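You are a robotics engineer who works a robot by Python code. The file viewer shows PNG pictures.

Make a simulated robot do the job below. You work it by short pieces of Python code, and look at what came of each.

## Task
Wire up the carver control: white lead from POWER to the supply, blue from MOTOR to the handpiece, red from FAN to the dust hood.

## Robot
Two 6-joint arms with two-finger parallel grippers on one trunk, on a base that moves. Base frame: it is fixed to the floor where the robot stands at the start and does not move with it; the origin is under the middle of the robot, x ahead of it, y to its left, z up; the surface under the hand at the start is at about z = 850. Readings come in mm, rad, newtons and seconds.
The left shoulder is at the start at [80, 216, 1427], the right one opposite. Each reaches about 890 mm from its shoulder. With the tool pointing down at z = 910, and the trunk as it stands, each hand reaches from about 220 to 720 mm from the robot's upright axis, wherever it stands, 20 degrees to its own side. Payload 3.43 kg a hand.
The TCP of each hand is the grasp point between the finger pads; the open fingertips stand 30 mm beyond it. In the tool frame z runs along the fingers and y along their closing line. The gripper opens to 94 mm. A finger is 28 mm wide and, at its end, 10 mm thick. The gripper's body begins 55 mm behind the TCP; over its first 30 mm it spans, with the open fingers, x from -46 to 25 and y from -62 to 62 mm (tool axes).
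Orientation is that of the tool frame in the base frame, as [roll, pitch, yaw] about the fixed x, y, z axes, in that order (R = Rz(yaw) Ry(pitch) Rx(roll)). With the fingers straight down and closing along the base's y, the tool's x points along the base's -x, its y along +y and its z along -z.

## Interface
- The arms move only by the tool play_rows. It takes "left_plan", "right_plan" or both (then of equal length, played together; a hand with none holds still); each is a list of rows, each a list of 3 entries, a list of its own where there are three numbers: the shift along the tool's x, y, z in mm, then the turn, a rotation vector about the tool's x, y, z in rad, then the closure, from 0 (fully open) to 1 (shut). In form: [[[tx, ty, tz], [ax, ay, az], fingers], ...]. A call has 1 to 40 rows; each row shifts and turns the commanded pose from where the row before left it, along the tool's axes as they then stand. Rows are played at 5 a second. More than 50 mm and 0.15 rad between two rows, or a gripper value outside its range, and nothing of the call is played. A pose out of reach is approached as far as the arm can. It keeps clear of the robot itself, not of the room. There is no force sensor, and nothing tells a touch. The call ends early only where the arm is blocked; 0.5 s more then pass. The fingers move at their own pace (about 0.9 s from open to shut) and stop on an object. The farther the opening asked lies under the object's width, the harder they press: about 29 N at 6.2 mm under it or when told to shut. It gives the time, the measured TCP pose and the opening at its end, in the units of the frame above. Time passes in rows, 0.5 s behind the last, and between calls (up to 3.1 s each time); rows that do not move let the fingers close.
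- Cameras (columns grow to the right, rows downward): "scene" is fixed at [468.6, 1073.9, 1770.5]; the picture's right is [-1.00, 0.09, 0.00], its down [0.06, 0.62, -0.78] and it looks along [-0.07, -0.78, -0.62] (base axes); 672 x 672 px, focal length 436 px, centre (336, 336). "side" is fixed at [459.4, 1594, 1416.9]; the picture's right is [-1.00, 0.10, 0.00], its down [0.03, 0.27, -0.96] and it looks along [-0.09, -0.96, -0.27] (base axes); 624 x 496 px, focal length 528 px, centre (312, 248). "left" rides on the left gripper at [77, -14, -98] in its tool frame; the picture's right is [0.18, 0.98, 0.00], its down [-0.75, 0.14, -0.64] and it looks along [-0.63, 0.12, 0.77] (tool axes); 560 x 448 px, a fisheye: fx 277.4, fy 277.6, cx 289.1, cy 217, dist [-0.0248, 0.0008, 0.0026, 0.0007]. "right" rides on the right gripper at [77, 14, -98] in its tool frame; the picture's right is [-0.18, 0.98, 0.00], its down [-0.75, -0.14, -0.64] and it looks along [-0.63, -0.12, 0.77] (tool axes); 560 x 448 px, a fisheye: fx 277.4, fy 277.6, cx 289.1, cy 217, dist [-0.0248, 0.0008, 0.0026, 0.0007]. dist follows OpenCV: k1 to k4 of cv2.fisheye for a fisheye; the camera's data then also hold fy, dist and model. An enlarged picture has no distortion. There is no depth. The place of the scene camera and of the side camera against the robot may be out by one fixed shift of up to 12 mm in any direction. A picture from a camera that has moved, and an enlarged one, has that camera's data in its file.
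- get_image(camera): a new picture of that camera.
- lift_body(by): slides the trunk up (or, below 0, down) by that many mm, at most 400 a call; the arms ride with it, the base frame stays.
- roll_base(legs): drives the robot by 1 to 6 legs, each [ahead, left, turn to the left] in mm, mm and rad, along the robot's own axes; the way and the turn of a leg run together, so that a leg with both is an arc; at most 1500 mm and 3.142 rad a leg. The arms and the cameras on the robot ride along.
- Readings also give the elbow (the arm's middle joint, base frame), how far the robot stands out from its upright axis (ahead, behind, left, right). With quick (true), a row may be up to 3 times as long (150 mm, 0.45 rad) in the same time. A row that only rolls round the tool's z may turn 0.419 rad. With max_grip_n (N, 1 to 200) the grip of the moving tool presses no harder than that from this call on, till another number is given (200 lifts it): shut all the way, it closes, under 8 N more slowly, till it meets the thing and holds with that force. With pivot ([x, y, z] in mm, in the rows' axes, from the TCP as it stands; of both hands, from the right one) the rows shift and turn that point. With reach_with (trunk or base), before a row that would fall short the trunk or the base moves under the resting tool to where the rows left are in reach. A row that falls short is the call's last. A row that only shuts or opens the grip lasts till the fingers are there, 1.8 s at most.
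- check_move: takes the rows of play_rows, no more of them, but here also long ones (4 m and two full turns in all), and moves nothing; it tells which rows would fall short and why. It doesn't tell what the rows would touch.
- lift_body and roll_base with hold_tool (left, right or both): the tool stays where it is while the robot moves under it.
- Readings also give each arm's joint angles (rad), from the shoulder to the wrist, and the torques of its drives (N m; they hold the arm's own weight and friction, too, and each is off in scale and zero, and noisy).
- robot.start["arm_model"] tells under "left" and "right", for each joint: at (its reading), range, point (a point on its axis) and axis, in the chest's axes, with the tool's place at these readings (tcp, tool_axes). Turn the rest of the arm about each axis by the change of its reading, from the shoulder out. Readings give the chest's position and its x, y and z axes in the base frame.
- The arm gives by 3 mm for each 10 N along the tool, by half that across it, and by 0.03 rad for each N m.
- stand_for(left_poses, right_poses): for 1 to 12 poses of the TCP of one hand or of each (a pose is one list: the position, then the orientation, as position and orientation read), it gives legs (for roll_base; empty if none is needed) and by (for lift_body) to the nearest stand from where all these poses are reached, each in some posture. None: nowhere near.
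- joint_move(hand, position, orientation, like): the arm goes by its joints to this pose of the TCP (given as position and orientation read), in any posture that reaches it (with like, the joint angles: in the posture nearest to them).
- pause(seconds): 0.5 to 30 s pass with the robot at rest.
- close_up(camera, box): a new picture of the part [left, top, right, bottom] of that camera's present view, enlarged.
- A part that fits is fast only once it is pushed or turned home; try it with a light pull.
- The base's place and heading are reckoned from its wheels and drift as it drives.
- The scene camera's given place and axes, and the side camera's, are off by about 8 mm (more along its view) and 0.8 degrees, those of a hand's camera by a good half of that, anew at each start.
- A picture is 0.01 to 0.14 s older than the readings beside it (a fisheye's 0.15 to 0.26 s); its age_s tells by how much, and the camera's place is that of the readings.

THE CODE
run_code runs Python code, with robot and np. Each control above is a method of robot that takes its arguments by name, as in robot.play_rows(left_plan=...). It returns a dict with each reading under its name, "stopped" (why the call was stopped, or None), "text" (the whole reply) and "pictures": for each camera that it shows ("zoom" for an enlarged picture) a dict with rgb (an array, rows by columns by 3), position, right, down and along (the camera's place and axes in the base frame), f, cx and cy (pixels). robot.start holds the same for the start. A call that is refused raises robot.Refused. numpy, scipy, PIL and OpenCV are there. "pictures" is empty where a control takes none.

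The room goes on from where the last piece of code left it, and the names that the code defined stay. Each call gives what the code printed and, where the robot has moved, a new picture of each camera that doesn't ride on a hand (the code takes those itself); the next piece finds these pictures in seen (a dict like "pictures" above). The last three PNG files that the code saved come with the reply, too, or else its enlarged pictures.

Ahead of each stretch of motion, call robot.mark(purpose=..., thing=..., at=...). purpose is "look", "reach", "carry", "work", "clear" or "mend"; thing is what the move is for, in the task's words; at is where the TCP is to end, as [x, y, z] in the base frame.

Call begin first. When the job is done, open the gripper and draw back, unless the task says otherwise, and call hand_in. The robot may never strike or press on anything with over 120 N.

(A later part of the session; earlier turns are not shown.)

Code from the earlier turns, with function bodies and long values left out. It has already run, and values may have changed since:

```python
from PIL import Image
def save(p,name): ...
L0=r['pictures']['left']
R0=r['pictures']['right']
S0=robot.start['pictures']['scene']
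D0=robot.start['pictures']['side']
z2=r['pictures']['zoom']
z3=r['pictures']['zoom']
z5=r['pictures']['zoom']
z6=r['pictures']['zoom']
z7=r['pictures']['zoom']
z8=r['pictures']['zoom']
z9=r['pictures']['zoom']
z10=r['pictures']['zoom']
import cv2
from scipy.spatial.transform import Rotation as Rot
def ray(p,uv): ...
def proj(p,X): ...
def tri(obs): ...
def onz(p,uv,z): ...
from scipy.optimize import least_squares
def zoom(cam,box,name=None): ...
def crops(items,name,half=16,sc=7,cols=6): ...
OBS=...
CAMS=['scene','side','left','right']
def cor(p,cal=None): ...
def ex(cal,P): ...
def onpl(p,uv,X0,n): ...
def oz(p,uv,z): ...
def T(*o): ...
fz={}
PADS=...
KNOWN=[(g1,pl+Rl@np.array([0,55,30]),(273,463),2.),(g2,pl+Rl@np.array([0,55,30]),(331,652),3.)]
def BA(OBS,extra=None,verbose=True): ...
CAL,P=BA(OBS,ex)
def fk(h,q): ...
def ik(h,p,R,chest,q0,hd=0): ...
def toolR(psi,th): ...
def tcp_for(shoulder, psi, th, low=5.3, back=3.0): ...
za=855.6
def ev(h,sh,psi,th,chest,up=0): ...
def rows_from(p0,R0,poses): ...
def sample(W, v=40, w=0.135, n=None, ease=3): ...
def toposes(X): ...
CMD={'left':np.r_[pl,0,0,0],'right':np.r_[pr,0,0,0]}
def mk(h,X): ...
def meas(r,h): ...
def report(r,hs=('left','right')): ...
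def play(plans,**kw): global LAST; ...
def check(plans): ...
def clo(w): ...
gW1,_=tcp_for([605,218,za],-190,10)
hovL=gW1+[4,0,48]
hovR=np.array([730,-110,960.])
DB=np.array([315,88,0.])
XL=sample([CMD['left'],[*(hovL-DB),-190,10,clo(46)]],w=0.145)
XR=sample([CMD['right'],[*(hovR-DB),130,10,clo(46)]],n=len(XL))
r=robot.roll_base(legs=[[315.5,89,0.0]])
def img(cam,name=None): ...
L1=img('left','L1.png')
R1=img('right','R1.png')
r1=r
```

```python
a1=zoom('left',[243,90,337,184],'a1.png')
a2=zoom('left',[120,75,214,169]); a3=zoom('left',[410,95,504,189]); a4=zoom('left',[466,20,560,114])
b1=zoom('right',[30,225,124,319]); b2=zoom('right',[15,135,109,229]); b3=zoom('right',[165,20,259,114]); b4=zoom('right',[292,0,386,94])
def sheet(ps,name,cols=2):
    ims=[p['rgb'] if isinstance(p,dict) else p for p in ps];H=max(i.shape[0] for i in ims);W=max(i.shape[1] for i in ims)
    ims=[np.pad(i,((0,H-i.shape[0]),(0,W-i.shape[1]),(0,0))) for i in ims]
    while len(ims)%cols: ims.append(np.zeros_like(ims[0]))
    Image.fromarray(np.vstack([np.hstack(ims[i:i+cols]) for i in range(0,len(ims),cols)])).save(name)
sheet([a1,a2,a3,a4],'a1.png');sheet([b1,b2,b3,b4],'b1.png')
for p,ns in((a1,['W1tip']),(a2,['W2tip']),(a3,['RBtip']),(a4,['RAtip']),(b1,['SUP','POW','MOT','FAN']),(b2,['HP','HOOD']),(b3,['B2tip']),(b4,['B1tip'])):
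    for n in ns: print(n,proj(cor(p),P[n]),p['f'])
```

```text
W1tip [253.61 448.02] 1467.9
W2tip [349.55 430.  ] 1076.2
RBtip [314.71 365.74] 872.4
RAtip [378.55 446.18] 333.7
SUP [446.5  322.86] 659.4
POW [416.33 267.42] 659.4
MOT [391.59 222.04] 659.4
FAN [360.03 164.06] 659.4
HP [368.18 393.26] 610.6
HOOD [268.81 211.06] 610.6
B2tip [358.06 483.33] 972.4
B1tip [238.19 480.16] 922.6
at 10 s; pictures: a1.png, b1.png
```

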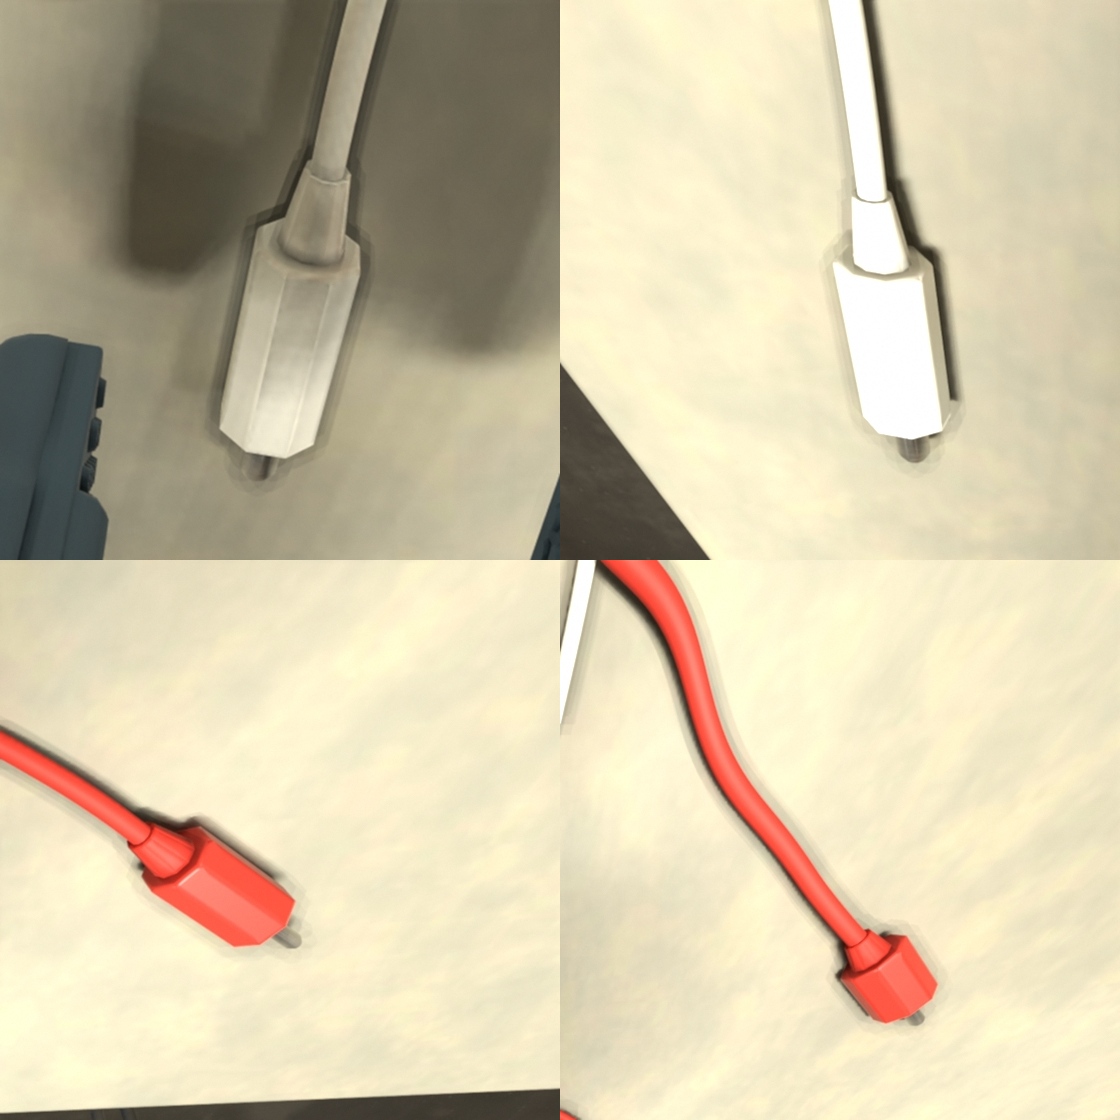

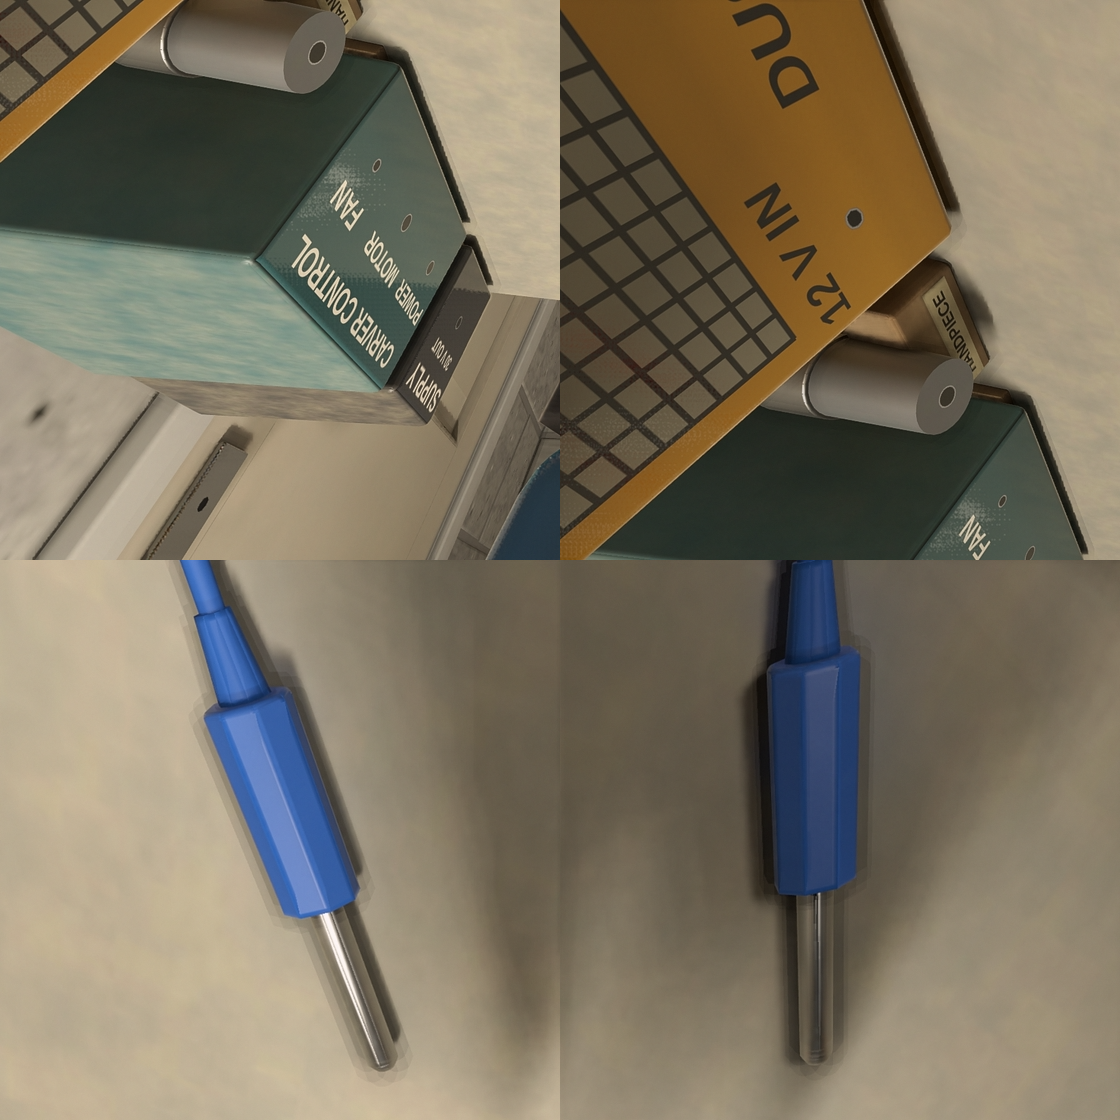

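```python
for p in (z3,z5,z6,L0,fz['left',-1],fz['left',1]): p['pose']='L0'
for p in (z2,z7,z10,R0,fz['right',-1],fz['right',1]): p['pose']='R0'
for p in (a1,a2,a3,a4,L1): p['pose']='L1'
for p in (b1,b2,b3,b4,R1): p['pose']='R1'
def blob(p,uv,rad):
    # centre of the socket's light ring by an ellipse fit to the ridge
    g=cv2.GaussianBlur(p['rgb'].astype(np.float32).min(2),(0,0),.6)
    from scipy.ndimage import map_coordinates
    c=np.array(uv,float)
    for it in range(2):
        pts=[]
        for a in np.linspace(0,2*np.pi,48,endpoint=False):
            rr=np.arange(0.5,rad,.1);v=map_coordinates(g,[c[1]+rr*np.sin(a),c[0]+rr*np.cos(a)],order=3)
            k=np.argmax(v);pts.append(c+rr[k]*np.array([np.cos(a),np.sin(a)]))
        e=cv2.fitEllipse(np.array(pts,np.float32));c=np.array(e[0])
    return tuple(c.round(2))
new=[('W1tip',a1,(261,464)),('W2tip',a2,(354,449)),('RBtip',a3,(293,379)),('RAtip',a4,(358,458)),('B2tip',b3,(381,497)),('B1tip',b4,(256,487))]
for n,p,uv,rad in [('SUP',b1,(459,323),10),('POW',b1,(429.5,268),11),('MOT',b1,(406.5,223),13),('FAN',b1,(377,165),10),('HP',b1,(317,52),16),('HP',b2,(387,397),16),('HOOD',b2,(294,217.5),13)]:
    new.append((n,p,blob(p,uv,rad)))
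crops([(p,uv) for n,p,uv in new],'c.png',half=24,sc=4,cols=7)
for n,p,uv in new: OBS[n].append((p,uv))
a1['sig']=3;a2['sig']=2.5;b3['sig']=3;b4['sig']=3
POSE={};DRIFT=np.zeros(3)
def cor(p,cal=None,pose=None,drift=None):
    c=(CAL if cal is None else cal)[p['cam']];pose=POSE if pose is None else pose;drift=DRIFT if drift is None else drift
    if 'B' not in p:
        B=np.array([p['right'],p['down'],p['along']],float).T;U,_,Vt=np.linalg.svd(B);p['B']=U@Vt
    B=p['B'];q=dict(p);o=np.array(p['position'])+B@c[:3];B=B@cv2.Rodrigues(c[3:].copy())[0]
    k=p.get('pose')
    if k in pose:
        o=o+pose[k][:3];B=cv2.Rodrigues(pose[k][3:].copy())[0]@B
    if k in('L0','R0'):
        Rz=cv2.Rodrigues(np.array([0,0,drift[2]]))[0];o=Rz@o+[drift[0],drift[1],0];B=Rz@B
    q['position']=o;q['right'],q['down'],q['along']=B.T
    if p.get('model')!='fisheye': q['cx']=p['cx']-.5;q['cy']=p['cy']-.5
    return q
def BA(verbose=True):
    global CAL,P,POSE,DRIFT
    names=list(OBS);ks=sorted({p['pose'] for n in names for p,_ in OBS[n] if 'pose' in p})
    X0=[tri([(cor(p),uv) for p,uv in OBS[n]])[0] for n in names];o1=30+6*len(ks)
    def unpack(x):
        return {c:x[6*i:6*i+6] for i,c in enumerate(CAMS)},{k:x[30+6*i:36+6*i] for i,k in enumerate(ks)},x[27:30],{n:x[o1+3*i:o1+3+3*i] for i,n in enumerate(names)}
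    def f(x):
        cal,po,dr,P=unpack(x);r=[];pad=x[24:27];ch={}
        def C(p):
            if id(p) not in ch: ch[id(p)]=cor(p,cal,po,dr)
            return ch[id(p)]
        for c in CAMS:
            st,sr=(8,0.009) if c in('scene','side') else (3,0.005)
            r+=list(cal[c][:3]/st)+list(cal[c][3:]/sr)
        for k in ks: r+=list(po[k][:3]/.8)+list(po[k][3:]/.002)
        r+=list(dr/[4,4,.006])+list((pad-[13.5,47.1,30])/[1.,1,.7])
        for p,P_,R_,sy,sx,uv in PADS: r+=list((proj(cor(p,cal,{},np.zeros(3)),P_+R_@(pad*[sx,sy,1]))-uv)/3)
        Rz=cv2.Rodrigues(np.array([0,0,dr[2]]))[0]
        for p,X,uv,s in KNOWN: r+=list((proj(C(p),Rz@X+[dr[0],dr[1],0])-uv)/s)
        for n in names:
            for p,uv in OBS[n]: r+=list((proj(C(p),P[n])-uv)/p.get('sig',1.5 if 'tip' in n else 0.4))
        zs=np.array([P[n][2] for n in P if 'tip' in n]);r+=list((zs-zs.mean())/1.0)
        SK=['SUP','POW','MOT','FAN','HP','HOOD'];zz=np.array([P[n][2] for n in SK]);r+=list((zz-zz.mean())/.15)
        return np.array(r)
    s=least_squares(f,np.r_[np.concatenate([CAL[c] for c in CAMS]),13.5,47,30,DRIFT,np.concatenate([POSE.get(k,np.zeros(6)) for k in ks]),np.ravel(X0)],x_scale='jac',loss='soft_l1',f_scale=2)
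    CAL,POSE,DRIFT,P=unpack(s.x); sd=np.sqrt(np.diag(np.linalg.inv(s.jac.T@s.jac)))
    if verbose:
        for i,c in enumerate(CAMS): print(c,CAL[c][:3],np.degrees(CAL[c][3:]),'sd',sd[6*i:6*i+3],np.degrees(sd[6*i+3:6*i+6]))
        print('pad',s.x[24:27],'drift',DRIFT[:2],np.degrees(DRIFT[2]))
        for k in ks: print(k,POSE[k][:3],np.degrees(POSE[k][3:]))
        for i,n in enumerate(names): print(n,P[n],'sd',sd[o1+3*i:o1+3+3*i],'res',np.array([np.linalg.norm(proj(cor(p),P[n])-uv) for p,uv in OBS[n]]))
BA()
```

```text
scene [ 7.54 -7.46 -5.68] [0.37 0.9  0.01] sd [3.83 3.45 3.71] [0.14 0.15 0.18]
side [13.78  1.9   2.89] [-0.35 -0.17 -0.07] sd [3.81 2.12 4.49] [0.07 0.12 0.16]
left [-5.27  0.73 -2.52] [0.11 0.16 0.49] sd [0.43 0.62 1.19] [0.17 0.14 0.11]
right [-2.5  -0.22 -3.89] [ 0.06 -0.17  0.22] sd [0.39 0.53 1.24] [0.12 0.13 0.11]
pad [13.6  47.37 30.01] drift [-3.3  -0.07] 0.012510954982733634
L0 [ 0.16 -0.49 -0.09] [ 0.    0.01 -0.  ]
L1 [ 0.14 -0.23  0.5 ] [-0.07  0.   -0.02]
R0 [-0.44  0.12  0.21] [-0.01  0.02  0.06]
R1 [ 0.16  0.24 -0.29] [ 0.01 -0.01 -0.05]
SUP [875.15 332.11 888.98] sd [1.31 1.2  1.14] res [0.09 0.13 0.09 0.15]
POW [883.   244.88 888.95] sd [1.2  1.13 1.13] res [0.03 0.03 0.04 0.05]
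MOT [887.89 190.35 888.99] sd [1.15 1.1  1.13] res [0.14 0.18 0.07 0.12]
FAN [892.77 135.77 888.96] sd [1.1  1.06 1.13] res [0.04 0.13 0.15 0.07 0.09]
HP [899.76  59.33 888.95] sd [1.06 1.06 1.12] res [0.   0.19 0.08 0.09 0.08]
HOOD [906.77 -20.13 888.96] sd [1.06 1.05 1.13] res [0.1  0.14 0.04 0.03]
RAtip [692.8   20.75 855.26] sd [0.94 1.   1.07] res [0.53 0.41 0.27 0.57 0.79]
RBtip [614.55  65.85 855.14] sd [0.93 0.87 1.03] res [0.46 1.39 0.04 0.86 0.57]
W2tip [614.24 307.7  855.54] sd [1.14 1.   1.1 ] res [0.29 0.44 0.35]
W1tip [595.16 219.54 855.12] sd [1.09 0.85 1.1 ] res [1.71 0.86 1.58]
B1tip [ 704.59 -157.46  855.2 ] sd [1.   0.98 1.14] res [0.72 1.01 0.82 1.34]
B2tip [ 773.98 -100.78  855.37] sd [0.99 0.98 1.13] res [0.96 1.23 1.27 2.12]
at 10 s; pictures: c.png
```

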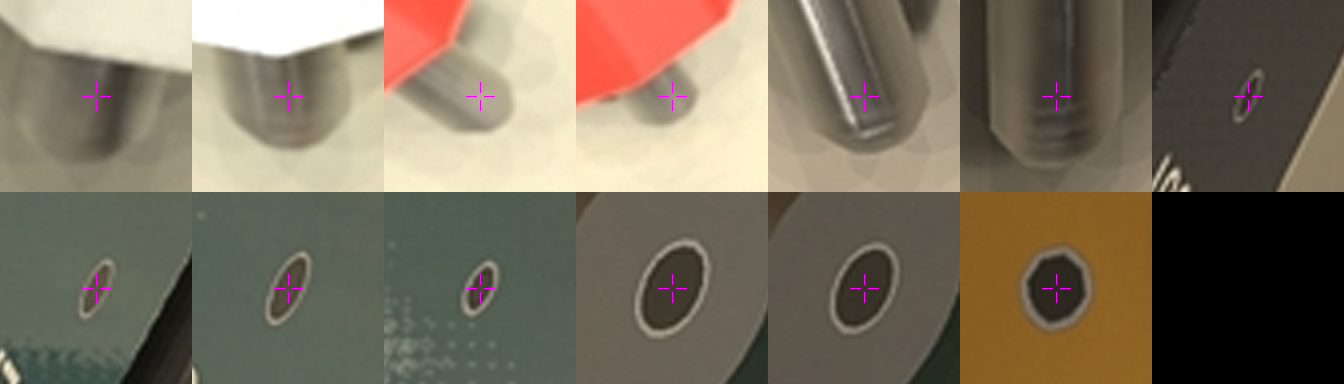

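```python
def plugR(psi,pitch=0,roll=0): return Rot.from_euler('ZYX',[psi,-pitch,roll],degrees=True).as_matrix()
def vert(k,A):  # octagon vertex k in plug axes (y left, z up); k=1,2 are the top flat's left and right
    a=np.radians(22.5+45*k);r=A/2/np.cos(np.pi/8);return np.array([0,r*np.cos(a),r*np.sin(a)])
def draw_plug(p,S,R,A,Lb,Lp,rp,im=None,sc=1,off=(0,0),col=(0,255,0)):
    q=cor(p);im=p['rgb'].copy() if im is None else im
    def px(X): return tuple(np.round(((proj(q,X)-off)*sc)*16).astype(int).tolist())
    V=[S+R@vert(k,A) for k in range(8)];d=R[:,0]
    for k in range(8):
        n=R@(vert(k,1)+vert(k+1,1));vis=n@(q['position']-V[k])>0
        if vis:
            for a,b in((V[k],V[(k+1)%8]),(V[k]-d*Lb,V[(k+1)%8]-d*Lb),(V[k],V[k]-d*Lb),(V[(k+1)%8],V[(k+1)%8]-d*Lb)): cv2.line(im,px(a),px(b),col,1,cv2.LINE_AA,4)
    c=S+d*(Lp-rp);v=c-q['position'];v/=np.linalg.norm(v);e=np.cross(v,d);e/=np.linalg.norm(e);f_=np.cross(e,v)
    pts=[S+e*rp]+[c+rp*(e*np.cos(a)+f_*np.sin(a)) for a in np.linspace(0,np.pi,12)]+[S-e*rp]
    for a,b in zip(pts,pts[1:]): cv2.line(im,px(a),px(b),col,1,cv2.LINE_AA,4)
    return im
def fit_corners(picks,x0,fix={},tip=None,pri=None):
    # x: Sx,Sy,Sz,psi,pitch,roll,A,Lb,Lc (Lc: shoulder to centre of the pin's round end)
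    sig=np.array([30,30,30,30,1,3,2,3,3.]) if pri is None else np.array(pri,float)
    def f(x):
        R=plugR(*x[3:6]);r=list((x-x0)/sig)
        for p,k,e,uv in picks:
            X=x[:3]+R[:,0]*x[8] if k=='c' else x[:3]+R@vert(k,x[6])-R[:,0]*x[7]*e
            r+=list((proj(cor(p),X)-uv)/1.5)
        if tip is not None: r+=list((x[:3]+R[:,0]*x[8]-tip)/.3)
        return np.array(r)
    s=least_squares(f,np.array(x0,float),loss='soft_l1');print('fit',s.x,'res',(s.fun[9:]*1.5).round(1));return s.x
xW1=fit_corners([(a1,1,0,(248,454)),(a1,2,0,(285,458)),(a1,0,0,(220,428)),(a1,3,0,(313,446)),(a1,1,1,(286,277)),(a1,2,1,(328,284)),(a1,3,1,(361,269))],[602,218,855.2,169,0,0,14,29,7],tip=P['W1tip'])
xW2=fit_corners([(a2,1,0,(315,433)),(a2,2,0,(350,438)),(a2,0,0,(290,410)),(a2,3,0,(382,431)),(a2,3,1,(362,277))],[621,306,855.2,168,0,0,xW1[6],xW1[7],xW1[8]],tip=P['W2tip'],pri=[30,30,30,30,1,3,.2,.3,.3])
xB2=fit_corners([(b3,1,0,(297,358)),(b3,2,0,(321,354)),(b3,0,0,(283,353)),(b3,3,0,(352,341)),(b3,1,1,(212,157)),(b3,2,1,(243,150))],[791,-121,855.2,130,0,0,14,29,27],tip=P['B2tip'])
ims=[draw_plug(p,x[:3],plugR(*x[3:6]),x[6],x[7],x[8]+rp,rp) for p,x,rp in((a1,xW1,2.6),(a2,xW2,2.6),(b3,xB2,3.1))]
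im=draw_plug(z9,xW1[:3],plugR(*xW1[3:6]),*xW1[6:8],xW1[8]+2.6,2.6);im=draw_plug(z9,xW2[:3],plugR(*xW2[3:6]),*xW2[6:8],xW2[8]+2.6,2.6,im=im)
sheet(ims+[cv2.resize(im[270:400,400:540],None,fx=4,fy=4)],'c.png')
```

```text
fit [596.85 218.52 855.16 166.79   0.83  -1.68 -13.2   23.75   1.84] res [ -0.4 -32.8   0.2 -29.8   0.4   5.3  -0.6   4.1   1.1  -2.   -0.   -0.6  -3.   37.   -0.5  -3.    0.3]
fit [616.18 309.93 855.42 169.21  10.03 -24.92 -13.41  26.8    1.87] res [  1.7 -11.1   0.6 -16.5   4.   22.3  -5.   -0.1  -0.3   2.2   0.7  12.9   1. ]
fit [ 790.55 -118.98  855.25  131.56    0.51  -27.23  -12.81   28.56   24.64] res [ 0.9 -1.3  3.9 -8.8  0.6 16.5 -2.4  0.3 -0.3  2.9 -0.  -2.   1.1  1.2  0.5]
at 10 s; pictures: c.png
```

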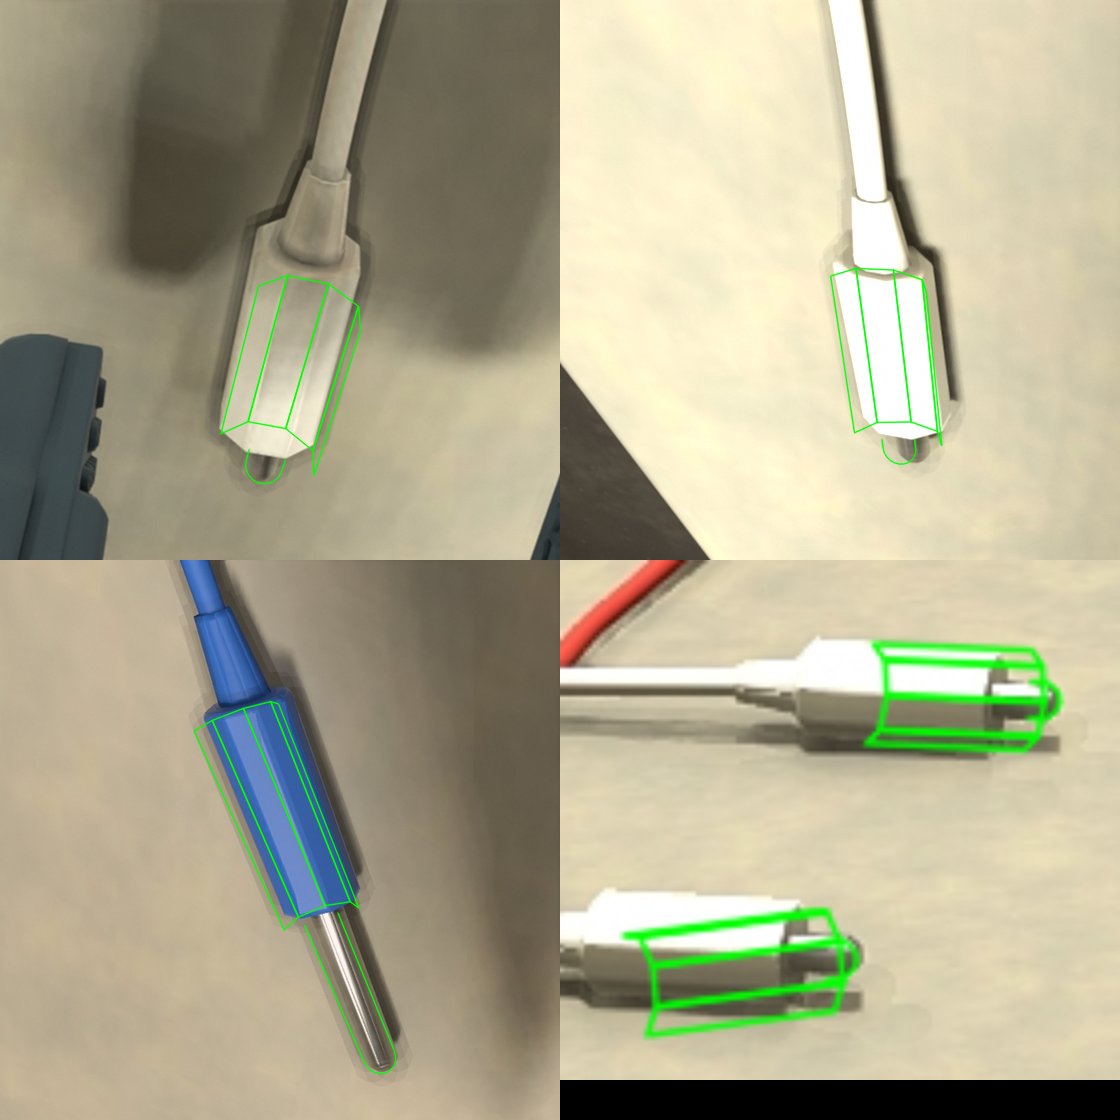

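```python
xW1=fit_corners([(a1,2,0,(248,454)),(a1,1,0,(285,458)),(a1,3,0,(220,428)),(a1,0,0,(313,446)),(a1,2,1,(286,277)),(a1,1,1,(328,284)),(a1,0,1,(361,269))],[602,218,855.2,169,0,0,14,29,7],tip=P['W1tip'])
xW2=fit_corners([(a2,2,0,(317,433)),(a2,1,0,(351,438)),(a2,3,0,(290,410)),(a2,0,0,(382,431)),(a2,0,1,(360,279))],[621,306,855.2,168,0,0,xW1[6],xW1[7],xW1[8]],tip=P['W2tip'],pri=[30,30,30,30,1,3,.2,.3,.3])
xB2=fit_corners([(b3,2,0,(297,358)),(b3,1,0,(321,354)),(b3,3,0,(283,353)),(b3,0,0,(352,341)),(b3,2,1,(212,157)),(b3,1,1,(243,150))],[791,-121,855.2,130,0,0,14,29,27],tip=P['B2tip'])
ims=[draw_plug(p,x[:3],plugR(*x[3:6]),x[6],x[7],x[8]+rp,rp) for p,x,rp in((a1,xW1,2.6),(a2,xW2,2.6),(b3,xB2,3.1))]
def view(p,x,rp,half=70,size=560):
    c=proj(cor(p),x[:3]);sc=size/2/half;off=c-half
    im=cv2.warpAffine(p['rgb'],np.array([[sc,0,-off[0]*sc],[0,sc,-off[1]*sc]]),(size,size),flags=cv2.INTER_CUBIC)
    return draw_plug(p,x[:3],plugR(*x[3:6]),x[6],x[7],x[8]+rp,rp,im=im,sc=sc,off=off)
sheet(ims+[view(z9,xW1,2.6),view(z9,xW2,2.6),view(z8,xW2,2.6)],'c.png',3)
```

```text
fit [601.81 218.38 855.18 169.3   -0.59   0.06  12.82  27.2    6.76] res [-1.3 -1.6  0.9  0.8  0.2  1.9  0.6 -0.6 -0.2 -1.3  1.4 -0.4 -1.3  2.4  0.1  0.5 -0.1]
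fit [621.33 306.39 855.51 167.68   0.21   0.36  13.02  27.28   6.97] res [ 0.1 -0.9 -0.4  0.4 11.6  4.8 -0.7 -0.9  0.1  0.3  1.4  0.9 -0. ]
fit [ 791.29 -121.68  855.41  129.84   -0.17    6.8    12.56   27.52   27.14] res [-1.3  0.6  2.8 -0.7 -0.2  0.7 -2.1 -0.1  0.   0.1  0.6 -0.4 -0.3 -0.3 -0.2]
at 10 s; pictures: c.png
```

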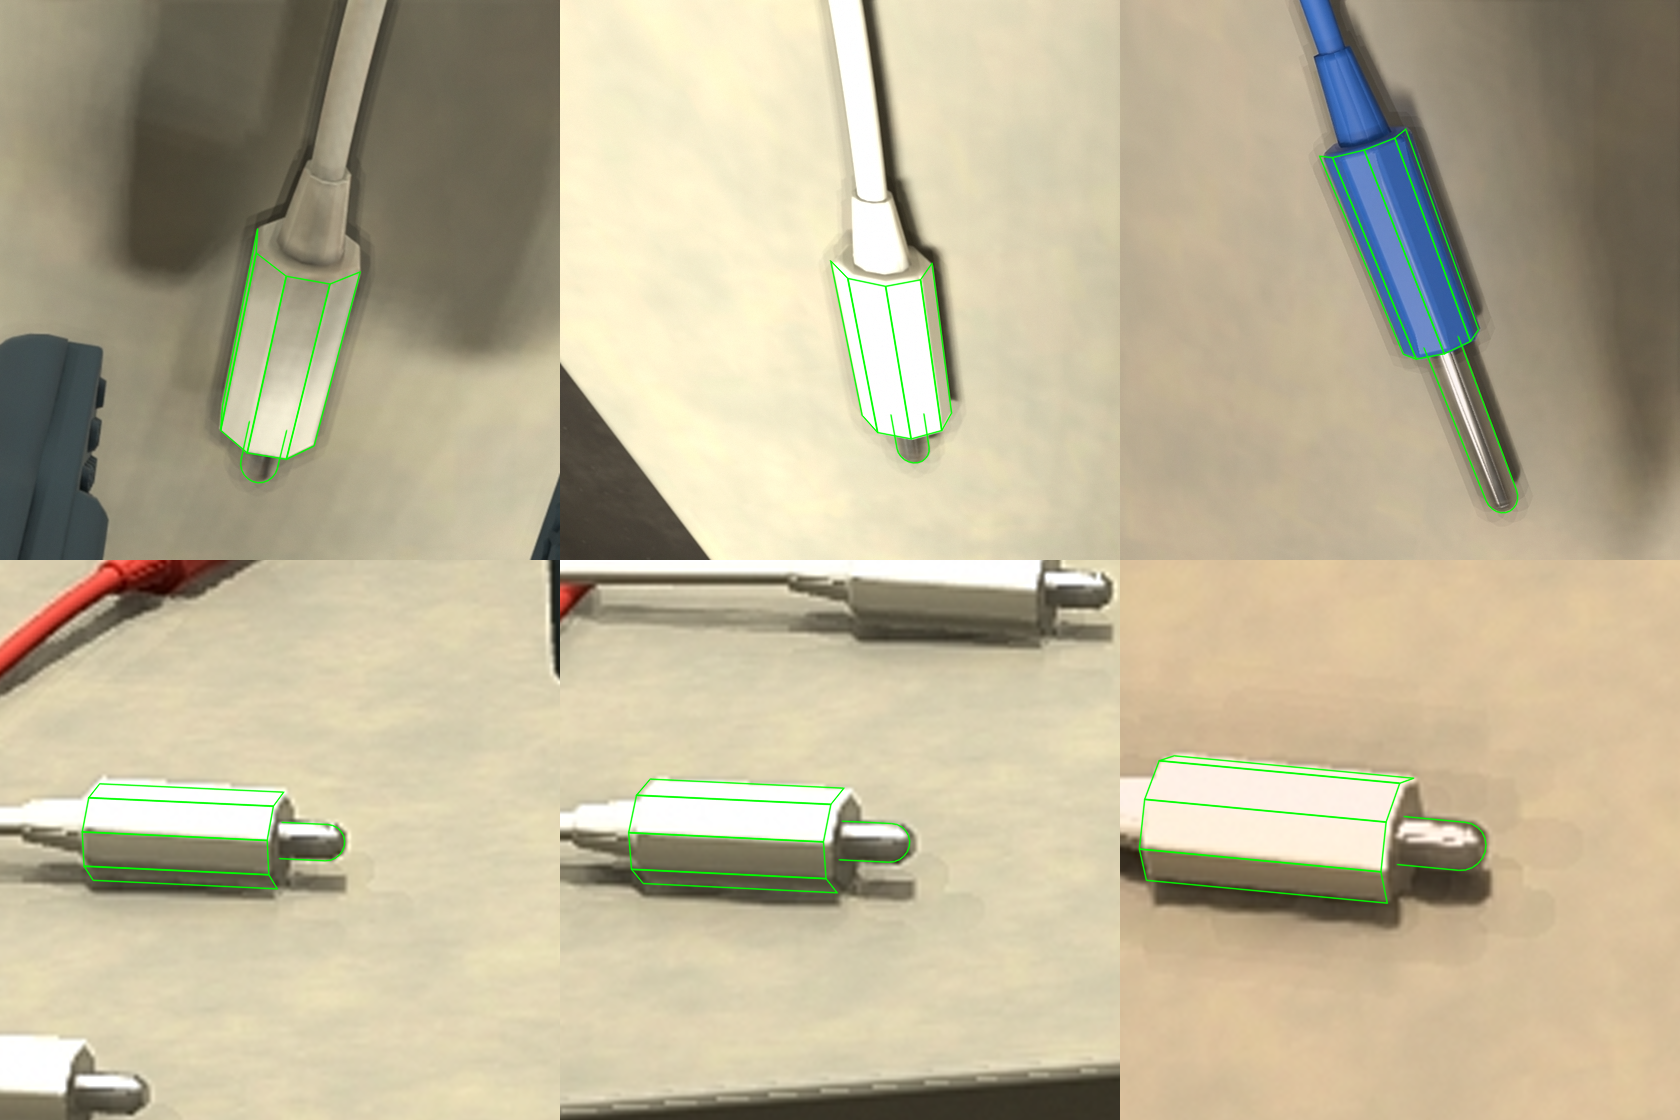

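```python
def sync(h,r,off=np.zeros(3)):
    p,R=meas(r,h);y=R[:,1];psi=np.degrees(np.arctan2(-y[0],y[1]));psi+=360*np.round((CMD[h][3]-psi)/360)
    CMD[h][:3]=p+off;CMD[h][3]=psi
sync('left',r1,POSE['L1'][:3]);sync('right',r1,POSE['R1'][:3]);print(CMD)
g,_=tcp_for(xW1[:3],-190.6,10,low=4.6,back=3.0);print(g)
X=sample([CMD['left'],[*g,-190.6,10,clo(30)]],v=22)
X=np.vstack([X,X[-1],np.r_[X[-1][:5],1]])
check({'left':X})
robot.mark(purpose='reach',thing='white lead plug',at=g.tolist())
r=play({'left':X})
def zat(cam,Xw,half=47,full=None):
    if cam in('scene','side'): p0=S0 if cam=='scene' else D0
    else: p0=img(cam) if full is None else full
    c=proj(cor(p0),Xw);H,W=p0['rgb'].shape[:2]
    hx={'scene':56,'side':52}.get(cam,half);hy={'scene':56,'side':41.5}.get(cam,half)
    c=np.clip(c,[hx,hy],[W-hx,H-hy])
    return zoom(cam,[c[0]-hx,c[1]-hy,c[0]+hx,c[1]+hy])
L2=img('left','L2.png');c1=zat('left',xW1[:3],full=L2);c2=zat('side',xW1[:3]);c3=zat('scene',xW1[:3])
sheet([draw_plug(c1,xW1[:3],plugR(*xW1[3:6]),13,27.5,9.5,2.7),view(c2,xW1,2.7),view(c3,xW1,2.7)],'c.png',3)
```

```text
{'left': array([ 631.54,  210.87,  932.8 , -190.13,   10.  ,    0.51]), 'right': array([ 726.86, -115.46,  960.11,  129.78,   10.  ,    0.51])}
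[623.43 214.33 882.55]
every row is in reach
stopped None clock 12.4 base [316.7, 86.4, -0.005] chest [315.8, 85.6, 1488.3]
left [624.6 215.6 881.2] err [ 1.17  1.27 -1.35] roterr deg [ 0.04  0.08 -0.06] w 11.8 q [-0.335, -0.204, 0.0, 1.759, 0.026, -1.73, -2.988] tau [-0.54, 3.54, 0.11, 6.16, 0.08, -0.19, 0.03]
at 12 s; pictures: scene, side, L2.png, c.png
```

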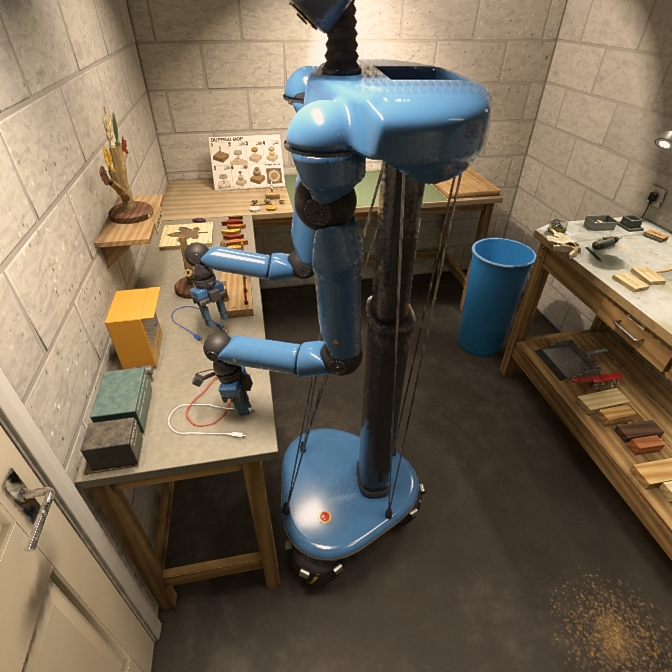

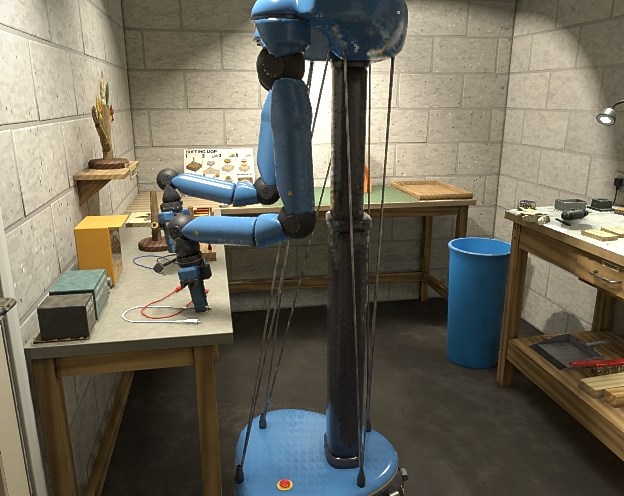

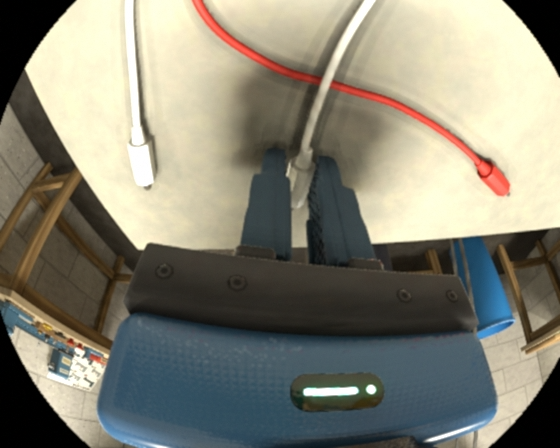

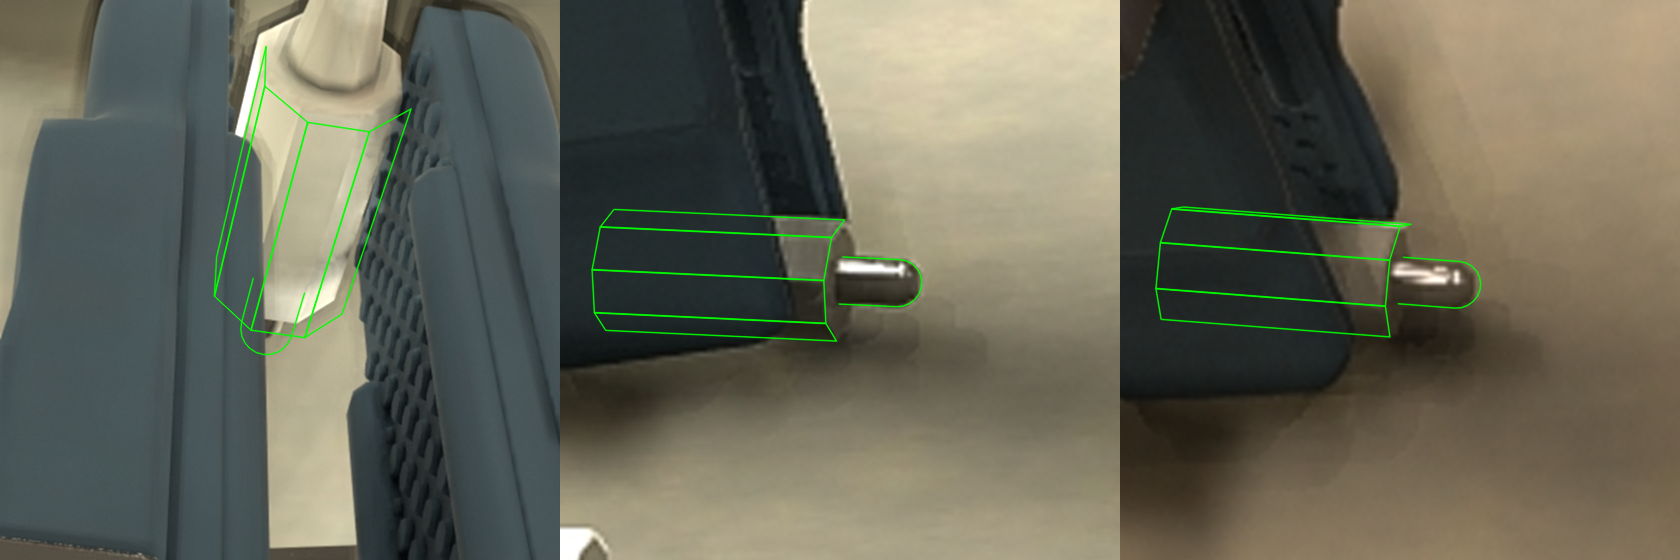

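```python
d=P['SUP']-P['HOOD'];yawS=np.arctan2(d[1],d[0])-np.pi/2;PSI=np.degrees(yawS);nS=np.array([np.cos(yawS),np.sin(yawS),0]);tS=np.array([-nS[1],nS[0],0]);print(PSI)
def inhand(h,S):
    s=toolR(*CMD[h][3:5]).T@(S-CMD[h][:3]);s[1]=0;return s
St=inhand('left',xW1[:3]);print(St)
def tcp_sh(S,St,th,psi=None): return S-toolR(PSI if psi is None else psi,th)@St
pre=tcp_sh(P['POW']-nS*14.5,St,10);print(pre)
X=sample([CMD['left'],[627,207,912,-181,10,1],[705,170,935,-95,10,1],[808,232,922,-8,10,1],[*pre,PSI,10,1]],w=0.14)
print(len(X));check({'left':X})
robot.mark(purpose='carry',thing='white lead plug to POWER',at=pre.tolist())
r=play({'left':X})
def look(h,Xw):
    o='right' if h=='left' else 'left'
    F=img(h,'own.png');return dict(full=F,own=zat(h,Xw,full=F),side=zat('side',Xw),scene=zat('scene',Xw),oth=zat(o,Xw))
def mag(p,Xw,half=40,size=560):
    c=proj(cor(p),Xw);sc=size/2/half;off=np.round(c-half)
    im=cv2.warpAffine(p['rgb'],np.array([[sc,0,-off[0]*sc],[0,sc,-off[1]*sc]]),(size,size),flags=cv2.INTER_CUBIC)
    return im,sc,off
def show(V,Xw,x=None,rp=2.7,name='c.png',halfs=dict(own=280,side=40,scene=40,oth=40)):
    ims=[];offs={}
    for k in('own','side','scene','oth'):
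        im,sc,off=mag(V[k],Xw,halfs[k]);offs[k]=(sc,off)
        if x is not None: draw_plug(V[k],x[:3],plugR(*x[3:6]),x[6],x[7],x[8]+rp,rp,im=im,sc=sc,off=off)
        ims.append(im)
    V['offs']=offs;sheet(ims,name);print(offs)
V=look('left',P['POW']-nS*7);V['oth']['pose']='R1';show(V,P['POW']-nS*7)
```

```text
5.128794126162682
[-16.91   0.    30.78]
[846.65 241.62 916.32]
27
every row is in reach
stopped None clock 18.3 base [316.7, 86.4, -0.005] chest [316.0, 85.4, 1488.3]
left [847.4 242.3 914.1] err [ 0.75  0.68 -2.22] roterr deg [-0.1   0.08 -0.01] w 11.7 q [-0.145, 0.182, 0.0, 1.438, -0.04, -1.45, 0.241] tau [-0.58, 11.76, -0.07, 6.37, -0.12, 0.23, 0.04]
{'own': (1.0, array([-2., -1.])), 'side': (7.0, array([274., 208.])), 'scene': (7.0, array([300., 298.])), 'oth': (7.0, array([307., 199.]))}
at 18 s; pictures: scene, side, own.png, c.png
```

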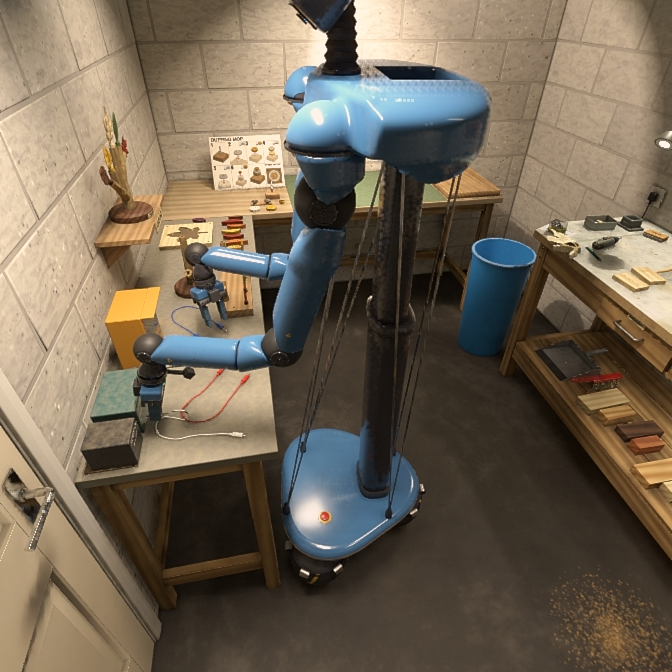

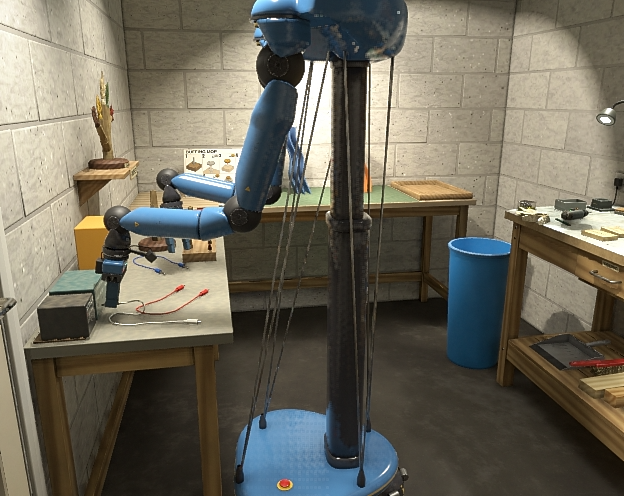

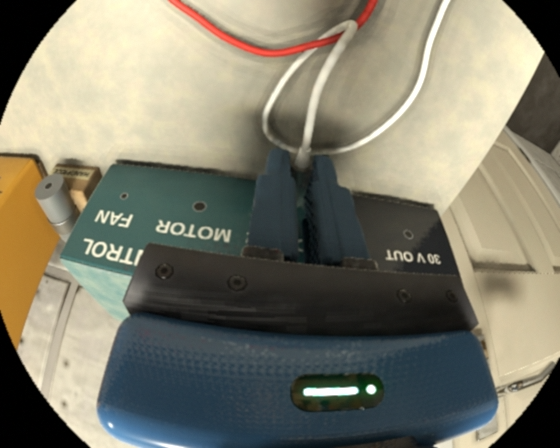

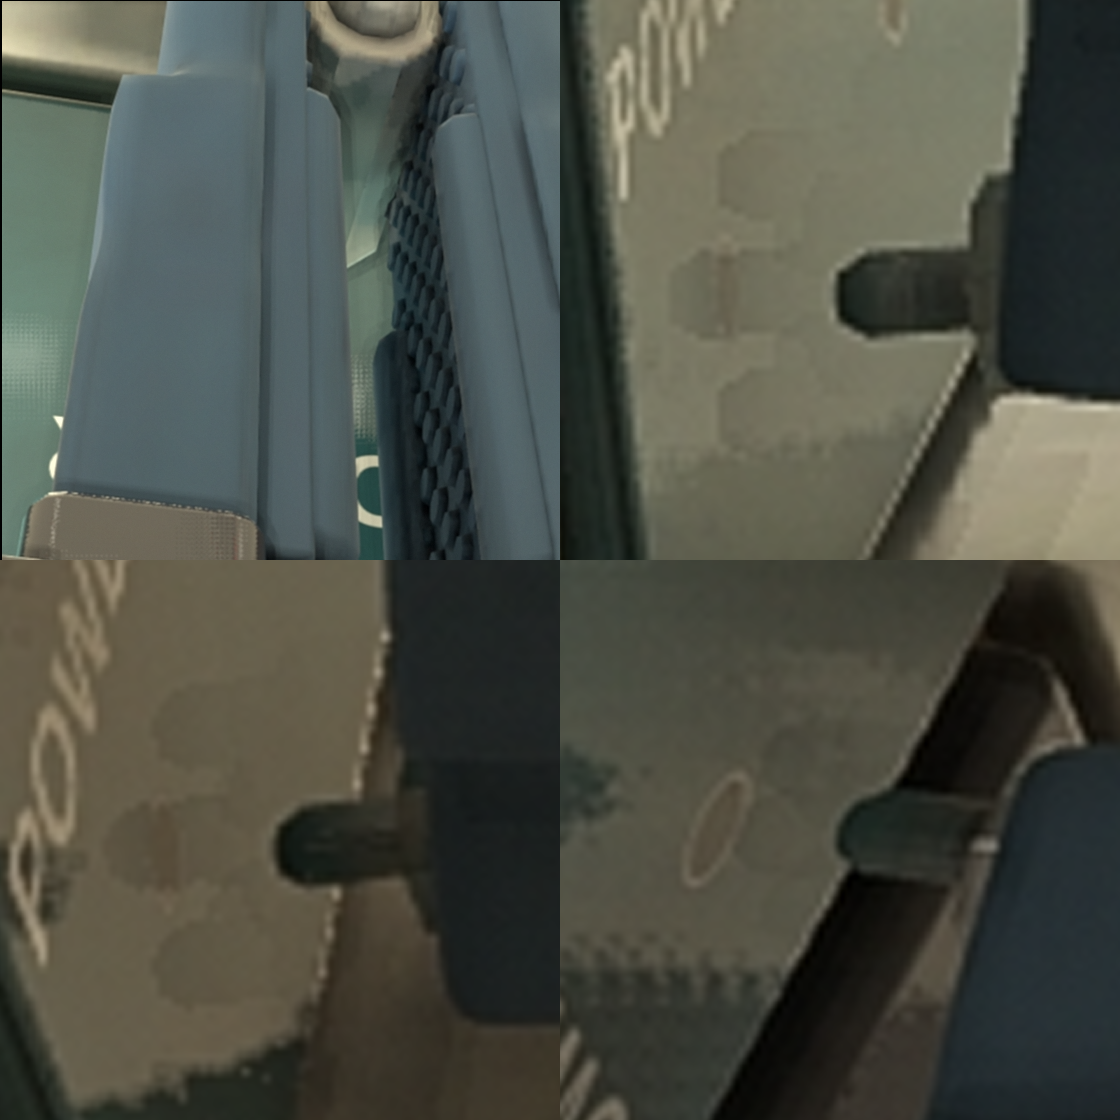

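```python
def tipfit(V,sock,picks,Lc,rp,Lb=27.5,A=13,pitch=0,psi=None):
    obs=[]
    for k,uv in picks.items():
        sc,off=V['offs'][k];obs.append((cor(V[k]),np.array(uv)/sc+off))
    X,res=tri(obs);e=X-P[sock]
    print('tip centre',X,'res',res,'gap',-(e@nS)-rp,'left',e@tS,'up',e[2])
    for i in range(len(obs)):
        if len(obs)>2:
            e2=tri(obs[:i]+obs[i+1:])[0]-P[sock];print('  without',list(picks)[i],np.array([-(e2@nS)-rp,e2@tS,e2[2]]))
    psi=PSI if psi is None else psi
    return np.r_[X-plugR(psi,pitch)[:,0]*Lc,psi,pitch,0,A,Lb,Lc]
def show(V,Xw,x=None,rp=2.7,name='c.png',halfs=dict(own=280,side=40,scene=40,oth=40),sock=None):
    ims=[];offs={}
    for k in('own','side','scene','oth'):
        im,sc,off=mag(V[k],Xw,halfs[k]);offs[k]=(sc,off)
        if x is not None: draw_plug(V[k],x[:3],plugR(*x[3:6]),x[6],x[7],x[8]+rp,rp,im=im,sc=sc,off=off)
        if sock:
            q=cor(V[k]);pts=[(proj(q,P[sock]+(rp+.6)*(tS*np.cos(a)+np.array([0,0,np.sin(a)])))-off)*sc for a in np.linspace(0,2*np.pi,16,endpoint=False)]
            for a in pts: cv2.circle(im,tuple(np.round(a).astype(int).tolist()),1,(255,0,255),-1)
        ims.append(im)
    V['offs']=offs;sheet(ims,name)
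x=tipfit(V,'POW',dict(side=(317,292),scene=(316,286),oth=(320,275)),6.8,2.75)
show(V,P['POW']-nS*7,x,2.75,sock='POW')
```

```text
tip centre [874.02 244.47 888.28] res [0.08 0.02 0.1 ] gap 6.2290829864685975 left 0.38918788100745455 up -0.6720506215568776
  without side [ 6.2   0.4  -0.65]
  without scene [ 6.22  0.38 -0.67]
  without oth [ 6.26  0.36 -0.72]
at 18 s; pictures: c.png
```

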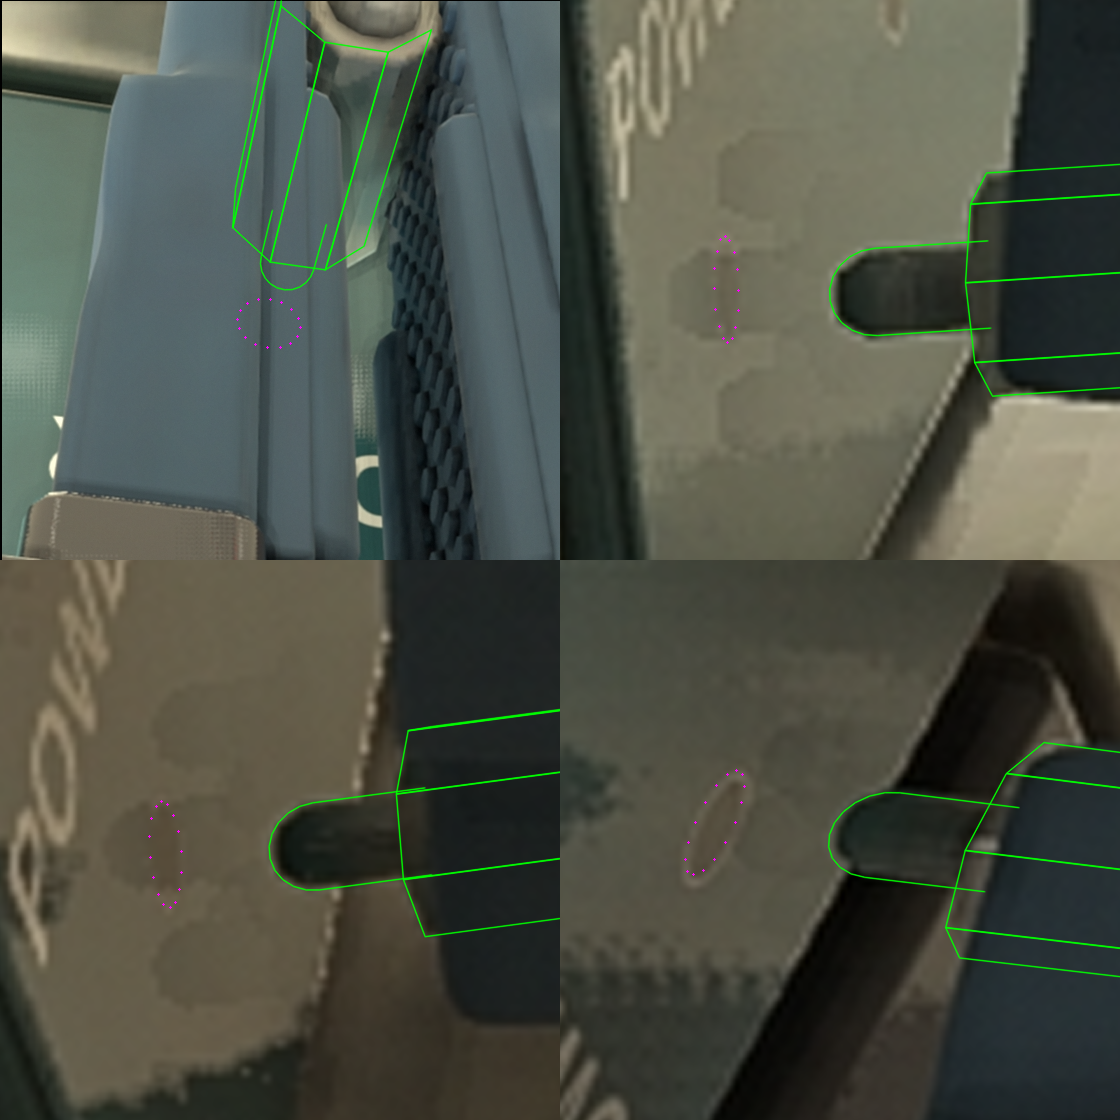

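```python
def line(h,steps,g=None):
    # steps: cumulative (ahead, left, up) from the present command, in the socket's axes
    c=CMD[h];return np.array([[*(c[:3]+nS*a+tS*l+[0,0,u]),c[3],c[4],c[5] if g is None else g] for a,l,u in steps])
e=x[:3]-P['POW'];D=-(e@nS);l,u=-(e@tS),-e[2];print(D,l,u)
X=line('left',[(a,l,u) for a in (2.5,5,8,11,14,D+1,D+2.3)])
robot.mark(purpose='work',thing='white lead plug into POWER',at=X[-1][:3].tolist())
r=play({'left':X})
V=look('left',P['POW']-nS*3);V['oth']['pose']='R1'
xh=np.r_[P['POW'],PSI,0,0,13,27.5,6.8];show(V,P['POW']-nS*3,None,2.6,sock='POW')
```

```text
15.779082986468547 -0.3891878810074374 0.6720506215568776
stopped None clock 19.9 base [316.4, 86.4, -0.005] chest [311.5, 87.6, 1487.6]
left [860.9 242.9 916.1] err [-3.79  0.05 -0.9 ] roterr deg [0.2  0.62 0.16] w 11.7 q [-0.14, 0.23, 0.0, 1.375, -0.04, -1.447, 0.236] tau [0.44, 18.71, -0.19, 8.15, -0.04, 2.6, -0.05]
at 20 s; pictures: scene, side, own.png, c.png
```

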